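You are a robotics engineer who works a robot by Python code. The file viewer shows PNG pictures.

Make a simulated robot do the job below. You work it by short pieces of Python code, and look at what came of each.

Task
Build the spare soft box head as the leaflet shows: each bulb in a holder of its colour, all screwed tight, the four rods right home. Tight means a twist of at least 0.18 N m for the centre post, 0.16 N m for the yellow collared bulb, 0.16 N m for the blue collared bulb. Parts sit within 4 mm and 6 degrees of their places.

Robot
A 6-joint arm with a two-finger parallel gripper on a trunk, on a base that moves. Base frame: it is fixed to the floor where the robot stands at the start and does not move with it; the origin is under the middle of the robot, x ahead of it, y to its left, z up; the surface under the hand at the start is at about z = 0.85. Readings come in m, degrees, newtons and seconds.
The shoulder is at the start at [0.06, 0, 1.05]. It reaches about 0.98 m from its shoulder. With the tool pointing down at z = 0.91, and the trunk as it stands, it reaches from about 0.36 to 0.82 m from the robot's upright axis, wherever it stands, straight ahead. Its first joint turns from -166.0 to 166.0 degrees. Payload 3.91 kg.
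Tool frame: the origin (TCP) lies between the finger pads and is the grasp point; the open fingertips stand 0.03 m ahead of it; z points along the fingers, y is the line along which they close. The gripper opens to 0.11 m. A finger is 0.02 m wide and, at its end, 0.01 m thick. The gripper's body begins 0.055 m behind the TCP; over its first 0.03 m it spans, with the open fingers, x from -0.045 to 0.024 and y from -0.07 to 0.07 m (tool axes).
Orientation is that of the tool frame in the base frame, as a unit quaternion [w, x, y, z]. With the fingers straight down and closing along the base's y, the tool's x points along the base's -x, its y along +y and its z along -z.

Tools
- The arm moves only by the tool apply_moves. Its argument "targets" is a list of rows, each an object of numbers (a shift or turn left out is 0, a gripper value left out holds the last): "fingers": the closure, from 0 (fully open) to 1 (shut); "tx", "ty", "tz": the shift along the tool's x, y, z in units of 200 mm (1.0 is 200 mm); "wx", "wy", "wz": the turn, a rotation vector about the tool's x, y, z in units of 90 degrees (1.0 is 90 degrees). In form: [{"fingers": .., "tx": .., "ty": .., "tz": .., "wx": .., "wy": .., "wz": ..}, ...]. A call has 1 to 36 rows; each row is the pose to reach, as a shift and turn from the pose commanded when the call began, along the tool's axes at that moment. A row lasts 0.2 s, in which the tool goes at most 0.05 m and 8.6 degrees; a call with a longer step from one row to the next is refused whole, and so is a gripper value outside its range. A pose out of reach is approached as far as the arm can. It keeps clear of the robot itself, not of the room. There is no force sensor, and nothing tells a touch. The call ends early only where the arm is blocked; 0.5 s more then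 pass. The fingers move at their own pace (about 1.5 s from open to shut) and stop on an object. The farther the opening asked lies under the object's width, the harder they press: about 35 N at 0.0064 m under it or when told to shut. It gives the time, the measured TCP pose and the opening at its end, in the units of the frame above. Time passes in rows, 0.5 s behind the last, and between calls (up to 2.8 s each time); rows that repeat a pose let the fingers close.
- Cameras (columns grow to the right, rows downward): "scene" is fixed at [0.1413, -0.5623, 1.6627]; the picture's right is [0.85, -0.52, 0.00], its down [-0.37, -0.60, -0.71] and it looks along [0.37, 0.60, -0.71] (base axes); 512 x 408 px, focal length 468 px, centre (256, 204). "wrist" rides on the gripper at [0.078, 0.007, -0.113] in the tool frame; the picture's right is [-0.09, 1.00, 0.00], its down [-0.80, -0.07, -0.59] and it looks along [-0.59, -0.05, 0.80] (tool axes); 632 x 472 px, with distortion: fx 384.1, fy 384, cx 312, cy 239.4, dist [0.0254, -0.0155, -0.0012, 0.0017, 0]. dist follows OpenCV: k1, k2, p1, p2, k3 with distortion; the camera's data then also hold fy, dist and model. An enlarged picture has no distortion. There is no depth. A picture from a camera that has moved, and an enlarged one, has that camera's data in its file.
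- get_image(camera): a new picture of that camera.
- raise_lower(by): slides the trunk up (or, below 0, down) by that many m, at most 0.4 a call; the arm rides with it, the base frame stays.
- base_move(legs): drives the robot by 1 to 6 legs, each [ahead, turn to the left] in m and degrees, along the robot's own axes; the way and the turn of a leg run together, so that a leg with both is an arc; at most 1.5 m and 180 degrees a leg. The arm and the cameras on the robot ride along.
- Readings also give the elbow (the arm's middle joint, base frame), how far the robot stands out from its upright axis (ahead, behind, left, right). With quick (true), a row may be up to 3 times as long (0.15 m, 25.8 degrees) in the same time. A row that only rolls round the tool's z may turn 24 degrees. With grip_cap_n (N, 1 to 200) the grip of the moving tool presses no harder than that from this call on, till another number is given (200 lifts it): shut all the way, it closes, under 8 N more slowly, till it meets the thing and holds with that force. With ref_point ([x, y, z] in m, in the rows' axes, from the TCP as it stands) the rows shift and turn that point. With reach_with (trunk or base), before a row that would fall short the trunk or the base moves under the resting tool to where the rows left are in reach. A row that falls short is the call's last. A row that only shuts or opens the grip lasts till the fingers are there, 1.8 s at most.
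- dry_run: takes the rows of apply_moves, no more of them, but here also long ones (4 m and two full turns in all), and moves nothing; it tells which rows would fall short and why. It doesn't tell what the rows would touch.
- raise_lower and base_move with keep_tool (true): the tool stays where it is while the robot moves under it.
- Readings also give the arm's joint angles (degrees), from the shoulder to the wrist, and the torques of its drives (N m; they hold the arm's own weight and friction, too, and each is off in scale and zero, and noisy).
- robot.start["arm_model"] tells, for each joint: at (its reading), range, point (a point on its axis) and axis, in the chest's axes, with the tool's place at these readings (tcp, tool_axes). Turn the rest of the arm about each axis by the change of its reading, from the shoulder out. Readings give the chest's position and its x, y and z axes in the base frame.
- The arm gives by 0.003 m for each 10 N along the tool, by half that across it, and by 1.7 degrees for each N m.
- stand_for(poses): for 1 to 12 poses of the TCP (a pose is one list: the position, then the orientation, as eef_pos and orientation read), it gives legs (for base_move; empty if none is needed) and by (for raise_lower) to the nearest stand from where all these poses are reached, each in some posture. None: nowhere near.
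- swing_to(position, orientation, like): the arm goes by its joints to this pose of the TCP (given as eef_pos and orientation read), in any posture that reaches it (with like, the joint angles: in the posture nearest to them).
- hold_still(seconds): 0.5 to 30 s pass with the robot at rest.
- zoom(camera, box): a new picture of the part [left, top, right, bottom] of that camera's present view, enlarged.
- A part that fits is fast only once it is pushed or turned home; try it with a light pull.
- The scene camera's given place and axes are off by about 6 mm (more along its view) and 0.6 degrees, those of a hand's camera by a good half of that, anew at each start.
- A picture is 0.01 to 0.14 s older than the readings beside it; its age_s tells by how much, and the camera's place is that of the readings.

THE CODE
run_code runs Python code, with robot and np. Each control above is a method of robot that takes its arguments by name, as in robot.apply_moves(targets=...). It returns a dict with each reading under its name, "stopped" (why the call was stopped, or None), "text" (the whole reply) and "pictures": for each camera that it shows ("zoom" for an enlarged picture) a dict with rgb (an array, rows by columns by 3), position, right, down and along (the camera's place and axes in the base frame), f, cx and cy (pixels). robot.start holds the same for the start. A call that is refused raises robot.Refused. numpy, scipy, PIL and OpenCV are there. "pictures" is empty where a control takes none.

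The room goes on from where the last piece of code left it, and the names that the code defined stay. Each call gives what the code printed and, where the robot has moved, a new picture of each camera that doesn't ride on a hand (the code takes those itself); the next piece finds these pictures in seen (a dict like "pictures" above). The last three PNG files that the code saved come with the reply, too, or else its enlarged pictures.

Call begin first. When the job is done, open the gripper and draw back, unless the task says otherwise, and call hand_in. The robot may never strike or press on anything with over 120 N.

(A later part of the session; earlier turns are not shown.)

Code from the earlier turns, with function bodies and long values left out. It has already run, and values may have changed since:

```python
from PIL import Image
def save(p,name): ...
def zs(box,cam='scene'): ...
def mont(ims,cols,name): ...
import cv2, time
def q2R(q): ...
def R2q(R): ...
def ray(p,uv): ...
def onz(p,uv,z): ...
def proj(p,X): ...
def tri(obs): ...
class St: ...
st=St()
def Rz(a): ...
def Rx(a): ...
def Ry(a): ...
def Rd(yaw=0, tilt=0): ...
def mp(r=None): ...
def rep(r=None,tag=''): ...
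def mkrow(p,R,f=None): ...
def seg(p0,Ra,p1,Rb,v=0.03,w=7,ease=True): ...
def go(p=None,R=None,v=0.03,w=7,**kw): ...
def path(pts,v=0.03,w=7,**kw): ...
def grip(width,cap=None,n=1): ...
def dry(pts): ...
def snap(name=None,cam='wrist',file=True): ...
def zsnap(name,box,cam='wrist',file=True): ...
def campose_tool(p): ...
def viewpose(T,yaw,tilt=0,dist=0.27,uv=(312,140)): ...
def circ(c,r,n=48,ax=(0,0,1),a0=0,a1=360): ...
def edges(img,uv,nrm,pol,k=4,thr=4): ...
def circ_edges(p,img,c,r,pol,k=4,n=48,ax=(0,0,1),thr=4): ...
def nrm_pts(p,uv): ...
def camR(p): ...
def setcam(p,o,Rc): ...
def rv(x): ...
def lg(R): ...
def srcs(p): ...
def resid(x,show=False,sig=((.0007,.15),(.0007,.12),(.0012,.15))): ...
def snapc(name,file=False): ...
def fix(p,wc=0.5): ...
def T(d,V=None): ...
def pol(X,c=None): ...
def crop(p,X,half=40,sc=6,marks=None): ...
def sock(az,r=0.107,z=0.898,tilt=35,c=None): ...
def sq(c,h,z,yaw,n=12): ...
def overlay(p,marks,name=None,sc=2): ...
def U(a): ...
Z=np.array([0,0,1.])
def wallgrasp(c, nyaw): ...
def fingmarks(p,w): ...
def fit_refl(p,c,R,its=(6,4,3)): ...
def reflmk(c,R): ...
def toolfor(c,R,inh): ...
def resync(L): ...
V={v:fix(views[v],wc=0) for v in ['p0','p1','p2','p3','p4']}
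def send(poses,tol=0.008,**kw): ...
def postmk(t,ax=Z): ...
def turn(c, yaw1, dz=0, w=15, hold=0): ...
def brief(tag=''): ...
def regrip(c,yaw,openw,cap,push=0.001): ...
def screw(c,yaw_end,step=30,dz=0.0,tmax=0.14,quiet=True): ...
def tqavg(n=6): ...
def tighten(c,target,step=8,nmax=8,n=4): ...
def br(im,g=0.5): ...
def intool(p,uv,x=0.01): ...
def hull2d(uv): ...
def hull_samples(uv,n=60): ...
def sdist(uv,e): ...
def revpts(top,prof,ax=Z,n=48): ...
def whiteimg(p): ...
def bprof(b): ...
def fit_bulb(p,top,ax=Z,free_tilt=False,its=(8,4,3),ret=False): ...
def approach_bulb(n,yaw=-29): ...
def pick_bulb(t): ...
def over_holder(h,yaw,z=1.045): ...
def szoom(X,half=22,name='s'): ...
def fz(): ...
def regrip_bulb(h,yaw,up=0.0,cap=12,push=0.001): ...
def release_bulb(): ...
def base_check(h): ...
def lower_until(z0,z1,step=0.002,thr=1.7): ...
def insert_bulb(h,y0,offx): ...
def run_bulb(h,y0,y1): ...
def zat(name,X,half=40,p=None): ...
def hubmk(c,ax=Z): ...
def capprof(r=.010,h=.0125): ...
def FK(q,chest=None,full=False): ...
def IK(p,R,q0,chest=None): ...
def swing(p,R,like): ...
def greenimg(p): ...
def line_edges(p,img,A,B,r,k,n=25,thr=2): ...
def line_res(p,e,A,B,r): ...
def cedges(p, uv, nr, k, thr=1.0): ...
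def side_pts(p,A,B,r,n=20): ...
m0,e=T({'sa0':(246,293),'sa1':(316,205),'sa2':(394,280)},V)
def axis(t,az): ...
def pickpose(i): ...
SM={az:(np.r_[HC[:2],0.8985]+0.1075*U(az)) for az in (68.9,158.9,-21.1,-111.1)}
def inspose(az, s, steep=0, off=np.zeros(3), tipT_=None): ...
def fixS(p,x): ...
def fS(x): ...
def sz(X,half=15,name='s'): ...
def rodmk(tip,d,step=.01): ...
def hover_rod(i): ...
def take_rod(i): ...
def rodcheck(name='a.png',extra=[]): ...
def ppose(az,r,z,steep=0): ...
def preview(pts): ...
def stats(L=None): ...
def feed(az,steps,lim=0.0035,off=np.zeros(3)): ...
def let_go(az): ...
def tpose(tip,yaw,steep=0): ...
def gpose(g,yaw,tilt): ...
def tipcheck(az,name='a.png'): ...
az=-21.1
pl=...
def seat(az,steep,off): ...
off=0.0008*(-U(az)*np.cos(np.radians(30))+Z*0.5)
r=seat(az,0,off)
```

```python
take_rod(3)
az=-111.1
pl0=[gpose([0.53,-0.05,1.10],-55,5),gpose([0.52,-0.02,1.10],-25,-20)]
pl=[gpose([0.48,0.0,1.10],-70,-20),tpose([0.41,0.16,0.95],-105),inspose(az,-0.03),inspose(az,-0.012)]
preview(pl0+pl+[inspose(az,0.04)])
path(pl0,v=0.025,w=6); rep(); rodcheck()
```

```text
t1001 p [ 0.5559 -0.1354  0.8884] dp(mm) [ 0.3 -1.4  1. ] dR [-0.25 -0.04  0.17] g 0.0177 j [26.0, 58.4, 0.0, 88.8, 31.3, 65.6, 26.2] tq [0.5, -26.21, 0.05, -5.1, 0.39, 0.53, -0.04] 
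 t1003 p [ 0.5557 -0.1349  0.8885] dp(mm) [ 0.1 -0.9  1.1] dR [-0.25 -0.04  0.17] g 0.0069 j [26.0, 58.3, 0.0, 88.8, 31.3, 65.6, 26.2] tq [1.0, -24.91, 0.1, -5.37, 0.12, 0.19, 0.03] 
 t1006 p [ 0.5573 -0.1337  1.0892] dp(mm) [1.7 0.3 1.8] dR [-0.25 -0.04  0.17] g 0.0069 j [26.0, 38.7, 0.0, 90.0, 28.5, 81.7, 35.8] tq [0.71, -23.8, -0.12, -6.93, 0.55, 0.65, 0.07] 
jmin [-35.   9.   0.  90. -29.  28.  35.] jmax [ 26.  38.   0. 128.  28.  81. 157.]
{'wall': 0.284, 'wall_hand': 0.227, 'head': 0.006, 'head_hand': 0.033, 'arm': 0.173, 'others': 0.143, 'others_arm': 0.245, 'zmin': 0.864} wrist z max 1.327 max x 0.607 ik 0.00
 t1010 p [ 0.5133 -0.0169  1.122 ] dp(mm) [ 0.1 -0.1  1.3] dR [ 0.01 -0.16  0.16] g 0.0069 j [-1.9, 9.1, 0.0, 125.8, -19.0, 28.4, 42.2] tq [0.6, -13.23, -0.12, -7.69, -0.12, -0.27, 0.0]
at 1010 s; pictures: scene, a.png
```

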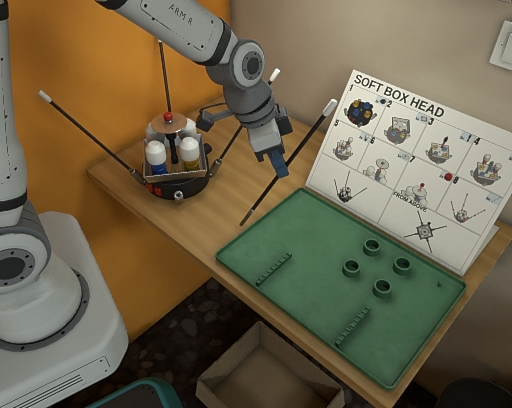

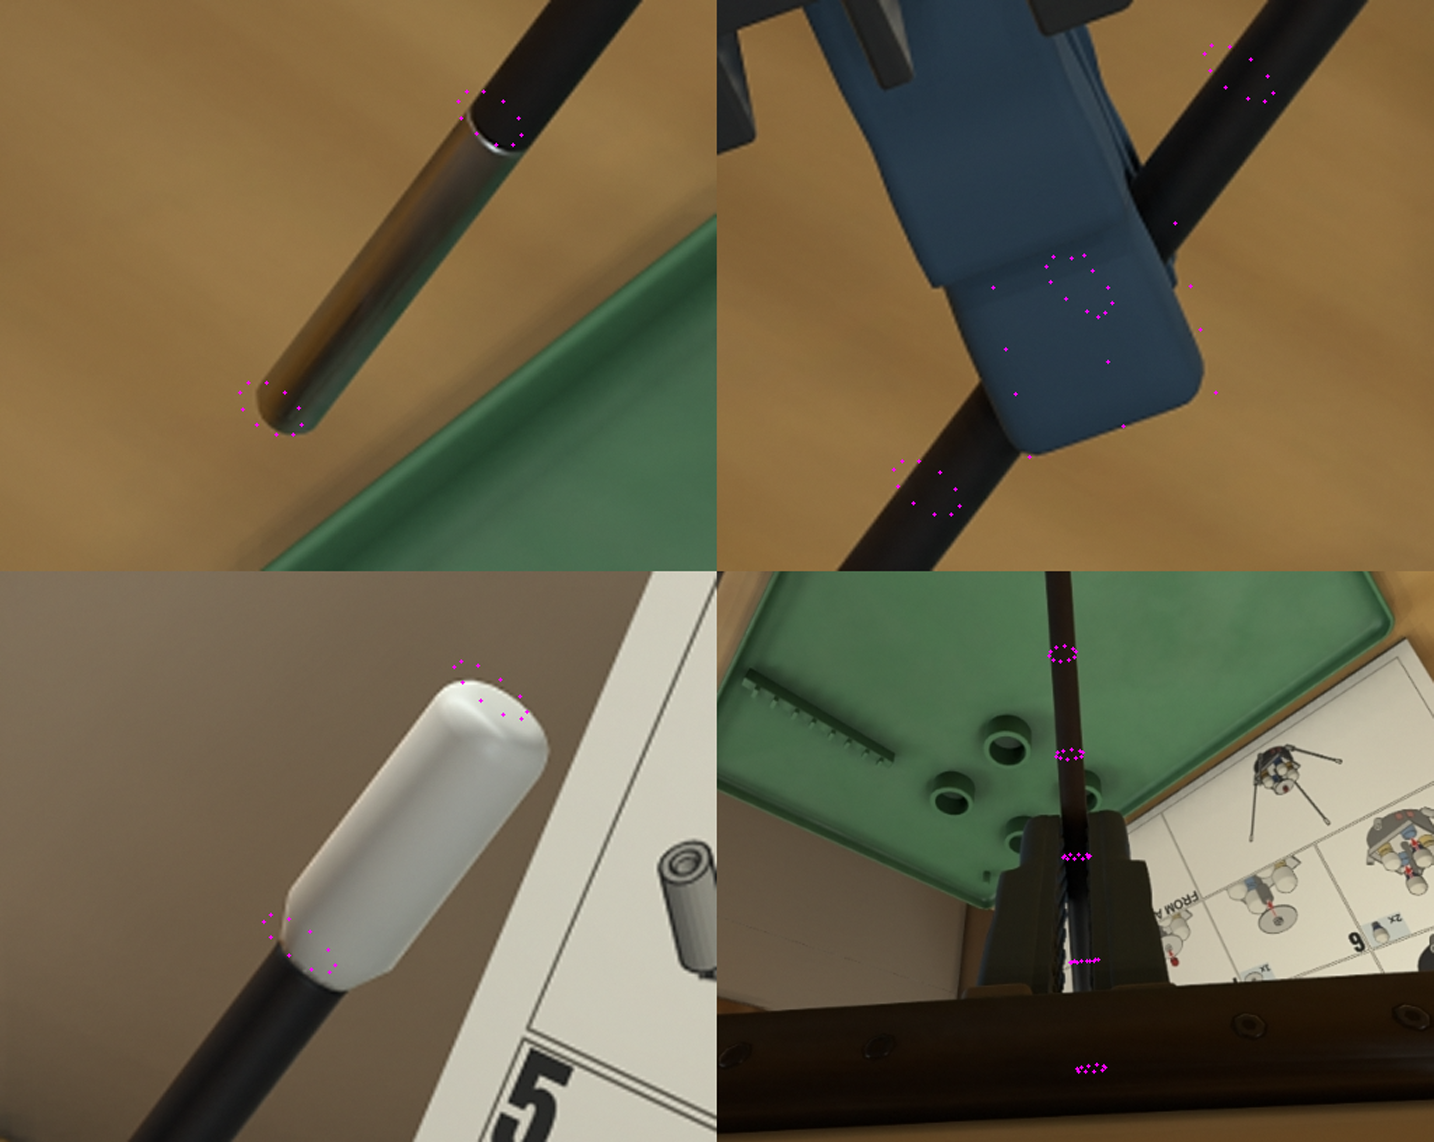

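```python
off=0.0011*(-U(az)*np.cos(np.radians(30))+Z*0.5)+(m0-SM[az])*0.5
path(pl[:2],v=0.025,w=6); rep(); go(*inspose(az,-.03,0,off),v=0.012); rep(); go(*inspose(az,-.010,0,off),v=0.008); rep(); tipcheck(az)
```

```text
t1014 p [0.3912 0.092  1.1093] dp(mm) [-0.   2.   0.1] dR [-0.46  0.    0.16] g 0.0069 j [-24.6, 9.8, 0.0, 127.4, -18.7, 57.5, 141.6] tq [1.13, -12.79, -0.03, -6.49, -0.17, 0.16, -0.01] 
 t1016 p [0.3675 0.1436 1.0845] dp(mm) [-0.5 -0.4  0. ] dR [-0.21 -0.01  0.17] g 0.0069 j [-32.4, 13.6, 0.0, 127.1, -14.4, 56.7, 153.2] tq [1.22, -13.59, -0.04, -6.55, -0.12, 0.31, -0.01] 
 t1018 p [0.3721 0.1542 1.0674] dp(mm) [0.5 0.8 0.3] dR [-0.21 -0.01  0.17] g 0.0069 j [-33.2, 16.5, 0.0, 126.4, -14.5, 54.6, 154.4] tq [0.85, -14.25, -0.01, -6.19, -0.16, 0.33, 0.0]
at 1018 s; pictures: scene, a.png
```

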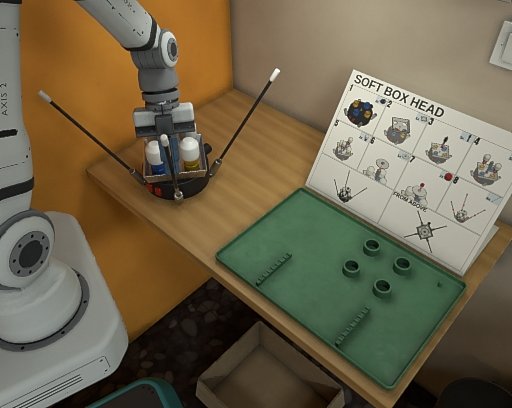

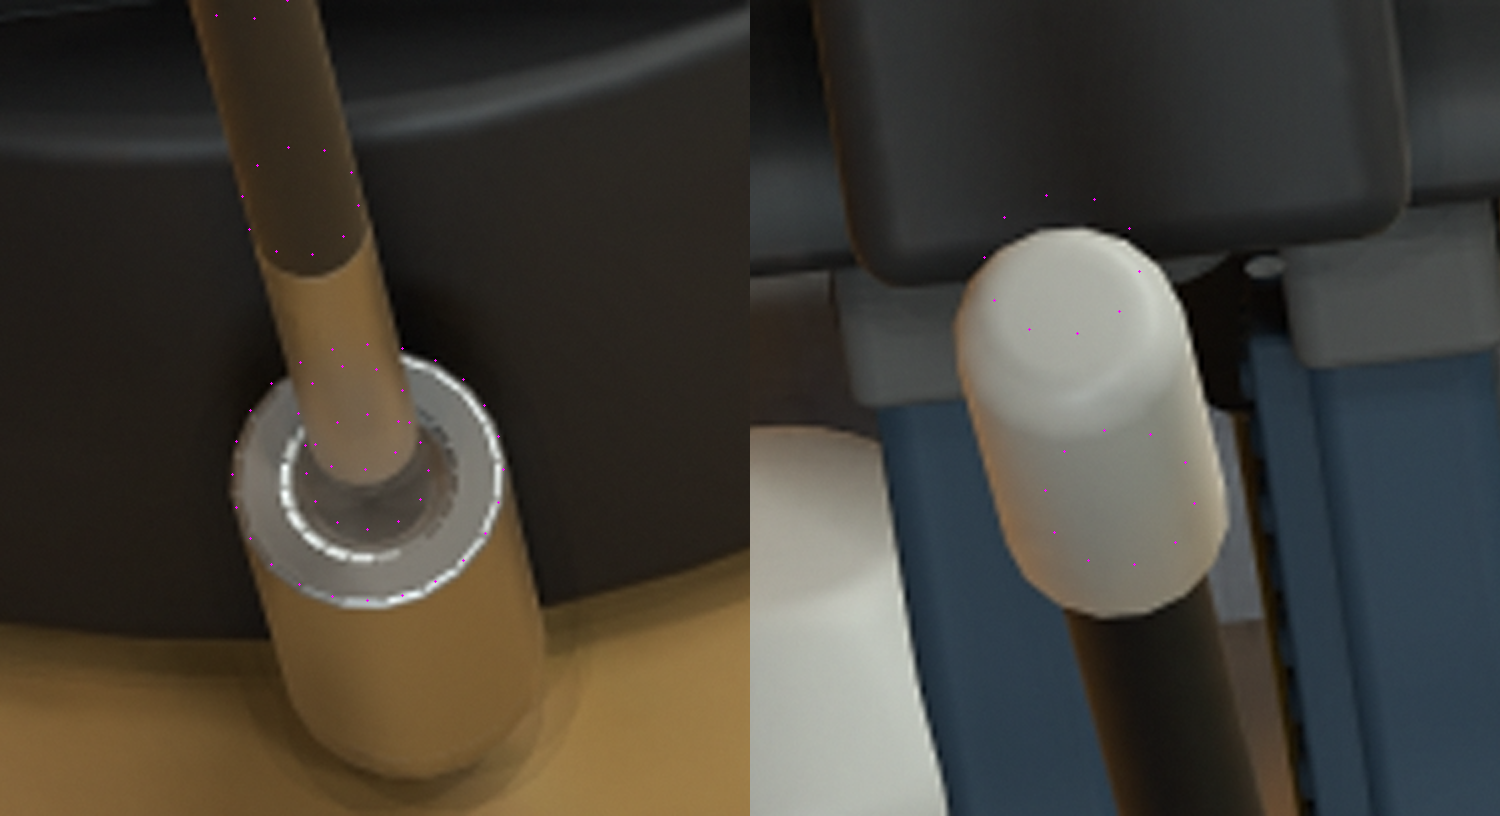

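```python
r=seat(az,0.2,off); print(r); tipcheck(az)
```

```text
s -0.005 lag -0.1 tang 0.2 norm -0.1 dR [-0.03 -0.08  0.17] tq [0.49, -14.65] [-5.7, -0.21, 0.24, 0.02]
s -0.001 lag -1.1 tang 0.6 norm 0.9 dR [0.   0.08 0.15] tq [0.7, -14.76] [-6.03, -0.2, 0.25, -0.01]
s 0.002 lag -0.6 tang -0.3 norm -0.0 dR [-0.09  0.01  0.16] tq [0.67, -14.8] [-6.27, -0.09, 0.27, 0.01]
s 0.005 lag 1.1 tang -0.5 norm -1.8 dR [-0.03 -0.08  0.17] tq [0.86, -14.36] [-6.06, -0.22, 0.23, 0.02]
s 0.010 lag -1.3 tang 0.2 norm -0.9 dR [-0.22  0.2   0.14] tq [0.74, -15.15] [-6.37, -0.18, 0.23, 0.03]
s 0.016 lag 0.2 tang -0.1 norm -1.2 dR [-0.15  0.1   0.15] tq [0.88, -15.05] [-6.31, -0.24, 0.14, 0.07]
s 0.022 lag -1.1 tang -0.0 norm 0.3 dR [-0.15  0.1   0.15] tq [0.55, -16.23] [-5.67, -0.13, 0.25, 0.06]
s 0.028 lag -0.2 tang 1.2 norm -0.8 dR [-0.26  0.06  0.23] tq [0.53, -15.54] [-6.23, -0.21, 0.25, 0.07]
s 0.034 lag 0.5 tang -0.2 norm -0.2 dR [-0.09  0.01  0.16] tq [0.58, -15.99] [-5.85, -0.16, 0.32, 0.01]
s 0.038 lag 0.7 tang -0.3 norm -0.6 dR [-0.08  0.16  0.04] tq [0.66, -16.37] [-5.76, -0.18, 0.28, 0.06]
s 0.040 lag -0.2 tang 0.7 norm 0.2 dR [-0.15  0.1   0.15] tq [0.75, -15.79] [-5.53, -0.28, 0.1, 0.1]
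s 0.042 lag 2.1 tang -0.5 norm -0.7 dR [-0.36 -0.03  0.09] tq [0.73, -15.19] [-5.19, 0.17, -0.33, -0.05]
s 0.043 lag 3.6 tang -0.2 norm -0.5 dR [-0.09  0.01  0.16] tq [0.05, -13.39] [-5.83, 0.16, -0.87, 0.07]
s 0.044 lag 5.0 tang -0.9 norm -0.9 dR [-0.37 -0.18  0.21] tq [-0.95, -12.77] [-6.07, 0.44, -1.22, -0.02]
0.0445
at 1027 s; pictures: scene, a.png
```

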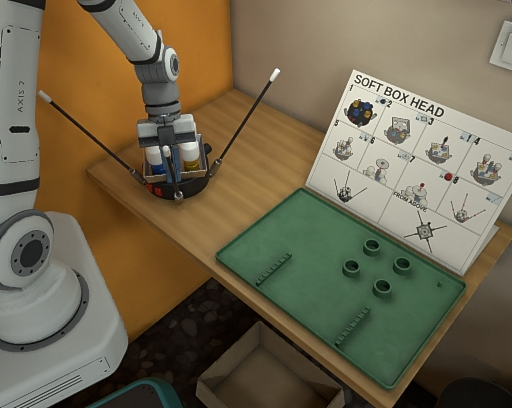

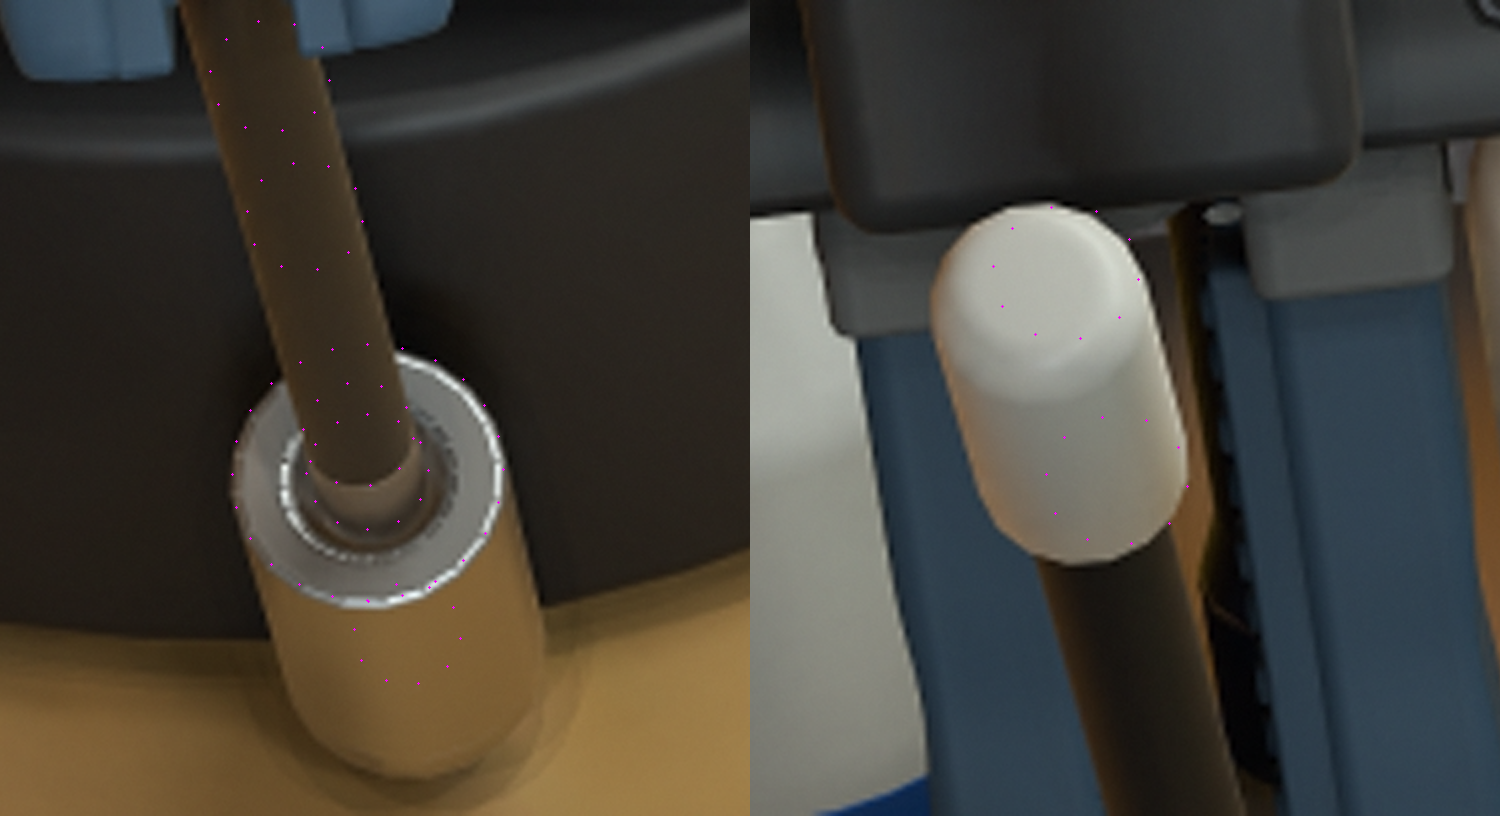

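```python
feed(az,[(.0408,0.2)],off=off); let_go(az)
go([0.44,0.30,1.135],Rd(-100)); st.yaw=-100; turn(st.p,120,w=15); go([0.53,0.37,1.13]); rep()
ax=axis(30,68.9); z=zat('fin',SM[68.9]+ax*.005,30)
a=overlay(z,np.vstack([circ(SM[68.9],.0098,24,ax),circ(SM[68.9]+ax*.010,.004,12,ax)]),sc=1)
mont([a,V['fin_f']['rgb']],2,'a.png')
go([0.46,0.29,1.135]); turn(st.p,20,w=15); path([([0.52,0.14,1.135],None),([0.52,-0.12,1.13],None)]); grip(0.11,cap=200); rep()
ims=[]
for a_ in (68.9,158.9,-21.1,-111.1):
    ax=axis(30,a_); z=sz(SM[a_]+ax*.265,18); ims.append(overlay(z,rodmk(SM[a_]-ax*.04,-ax),sc=1))
ims.append(zsnap('s',[120,100,230,205],'scene',file=False)['rgb']); ims.append(zsnap('s',[20,20,300,240],'scene',file=False)['rgb'])
mont(ims,3,'b.png')
```

```text
s 0.041 lag 1.4 tang -0.6 norm -1.0 dR [-0.27  0.   -0.08] tq [0.72, -16.59] [-5.36, 0.04, 0.02, -0.01]
 t1032 p [0.3958 0.2151 1.1315] dp(mm) [0.6 0.5 0.2] dR [-0.19 -0.08  0.02] g 0.0296 j [-38.1, 16.6, 0.0, 113.3, -11.3, 68.1, 154.9] tq [0.45, -14.87, 0.0, -7.08, -0.16, 0.34, 0.05] 
 t1038 p [0.5317 0.3724 1.128 ] dp(mm) [ 1.7  2.4 -2. ] dR [-0.41 -0.03 -0.26] g 0.0296 j [-38.4, 33.8, 0.0, 83.5, -0.4, 62.8, -81.2] tq [0.38, -23.28, -0.03, -8.06, -0.06, -0.09, 0.05] 
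 t1047 p [ 0.5202 -0.1193  1.131 ] dp(mm) [0.2 0.7 1. ] dR [-0.11 -0.02  0.15] g 0.1099 j [14.4, 17.7, 0.0, 109.4, -0.3, 52.8, -34.4] tq [0.67, -16.4, -0.21, -7.73, -0.04, -0.07, 0.01]
at 1047 s; pictures: scene, a.png, b.png
```

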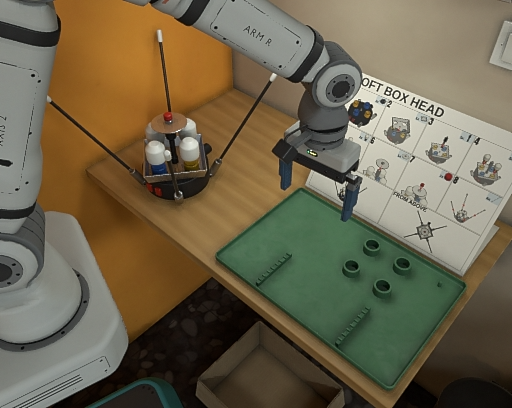

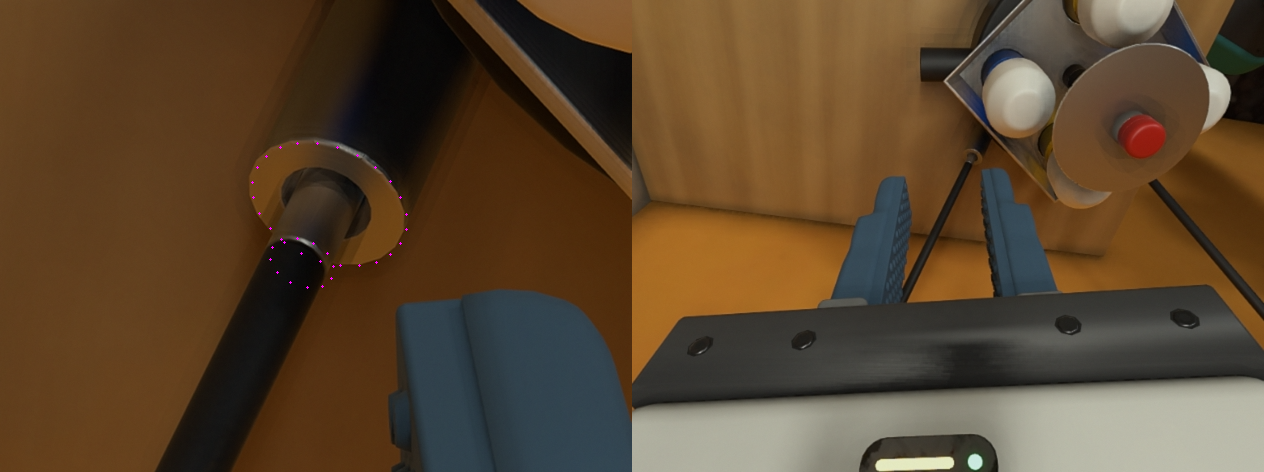

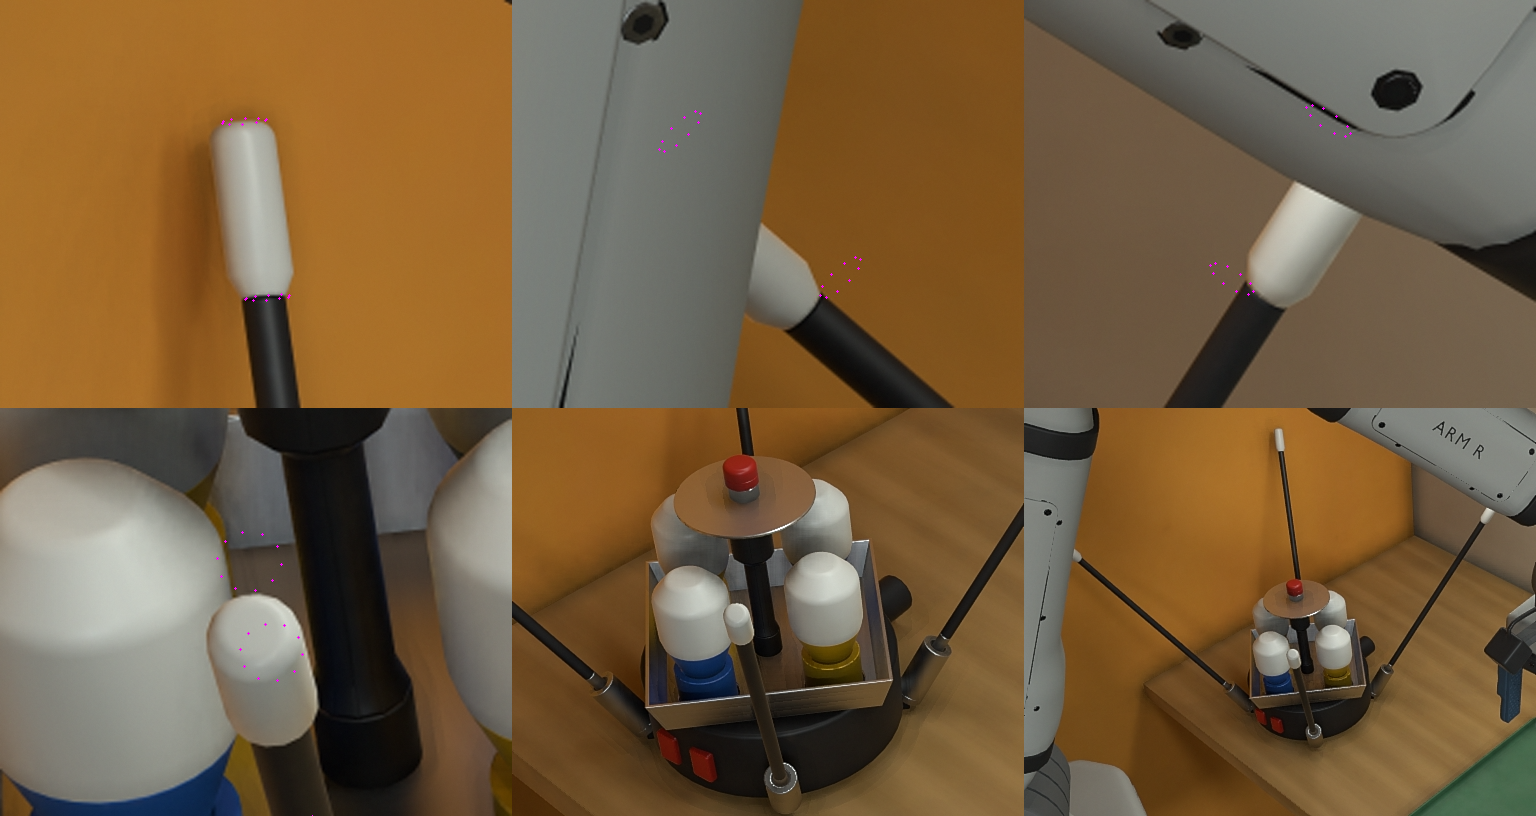

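```python
go([0.60,-0.17,1.06],Rd(16,-8)); rep()
w_=fix(snapc('lf')); save(w_,'a.png')
# the 'from above' figure, from earlier views
X,e=T({'p0':(371,208),'p2':(464,98),'p4':(259,213),'q0':(422,253)},V); print(X,e)
z=zat('lfz',X,62,w_); Image.fromarray(cv2.resize(z['rgb'][::-1,::-1],None,fx=2,fy=2,interpolation=cv2.INTER_CUBIC)).save('b.png')
```

```text
t1049 p [ 0.6003 -0.1694  1.0614] dp(mm) [0.3 0.6 1.4] dR [-0.07 -0.12  0.12] g 0.1099 j [19.0, 31.3, 0.0, 100.3, 6.8, 41.9, -40.0] tq [0.93, -21.23, -0.02, -7.36, 0.11, -0.21, 0.01] 
[ 0.8112 -0.1552  0.8938] [1.5 0.4 1.2 0.8]
at 1049 s; pictures: scene, a.png, b.png
```

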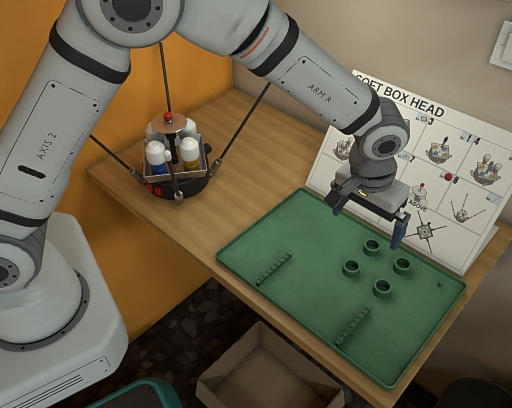

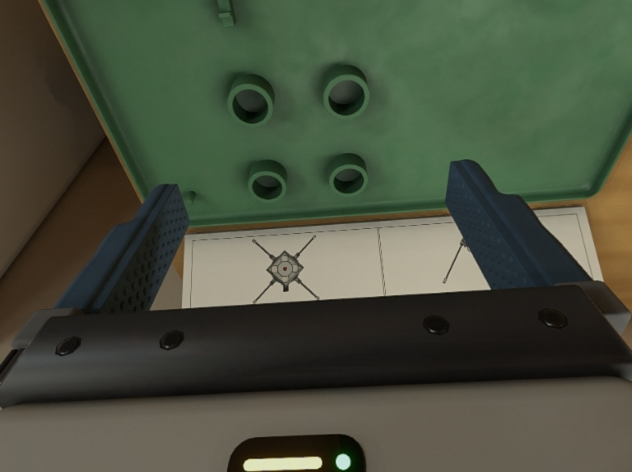

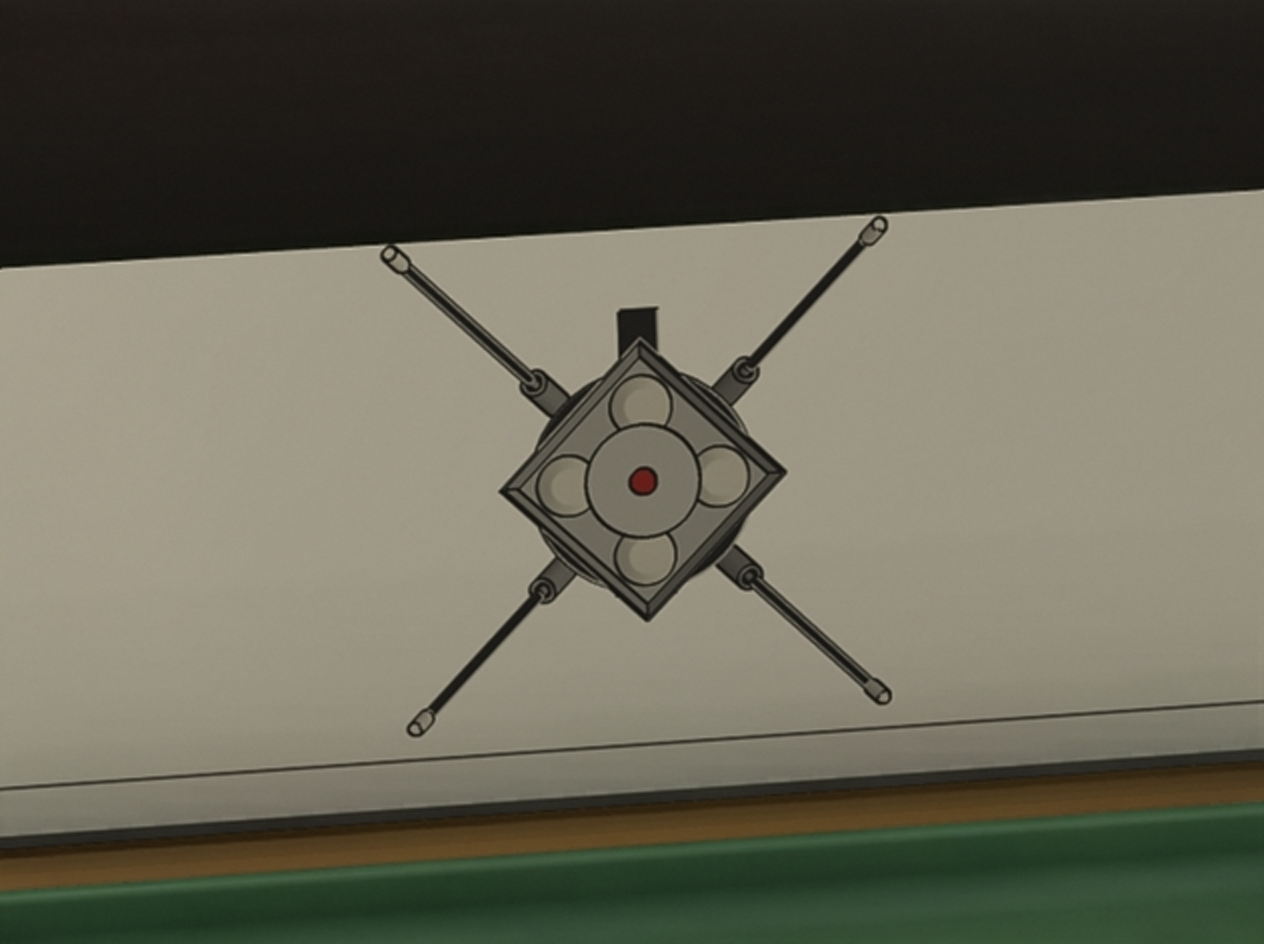

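```python
go([0.50,-0.20,1.13],Rd(0)); rep(); robot.hold_still(seconds=2)
a=zsnap('s',[25,20,300,240],'scene',file=False); b=zsnap('s',[120,105,230,205],'scene',file=False); mont([a['rgb'],b['rgb']],2,'a.png')
```

```text
t1051 p [ 0.4991 -0.1993  1.1312] dp(mm) [-0.9  0.7  1.2] dR [-0.   -0.23 -0.11] g 0.1099 j [24.5, 18.4, 0.0, 108.3, 0.1, 53.0, -24.6] tq [0.63, -16.1, -0.15, -7.91, -0.09, 0.08, -0.02]
at 1053 s; pictures: scene, a.png
```

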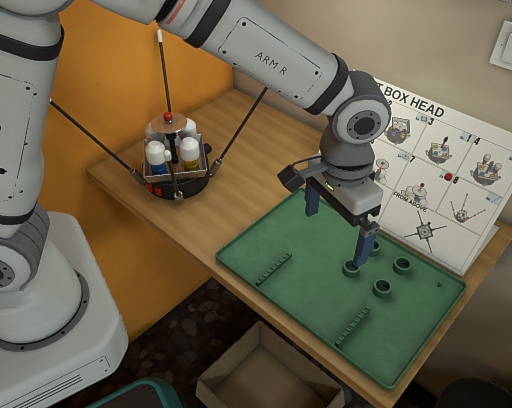

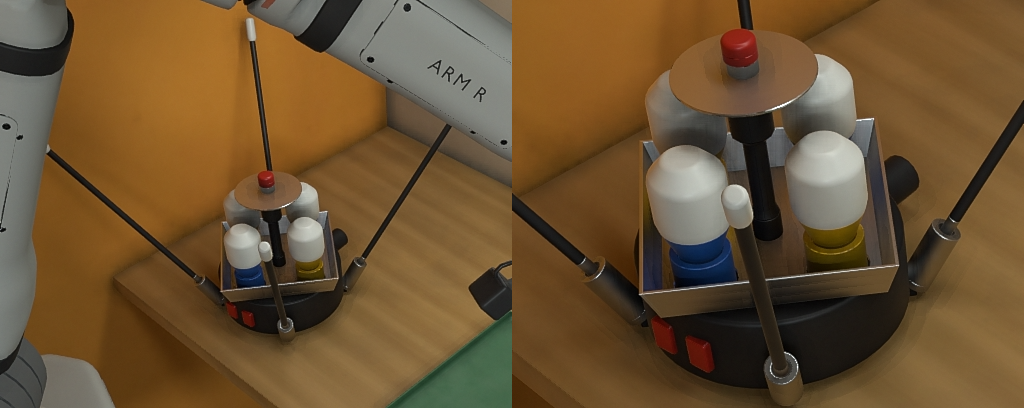

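Request:
hand_in()

```text
Handed in.
```

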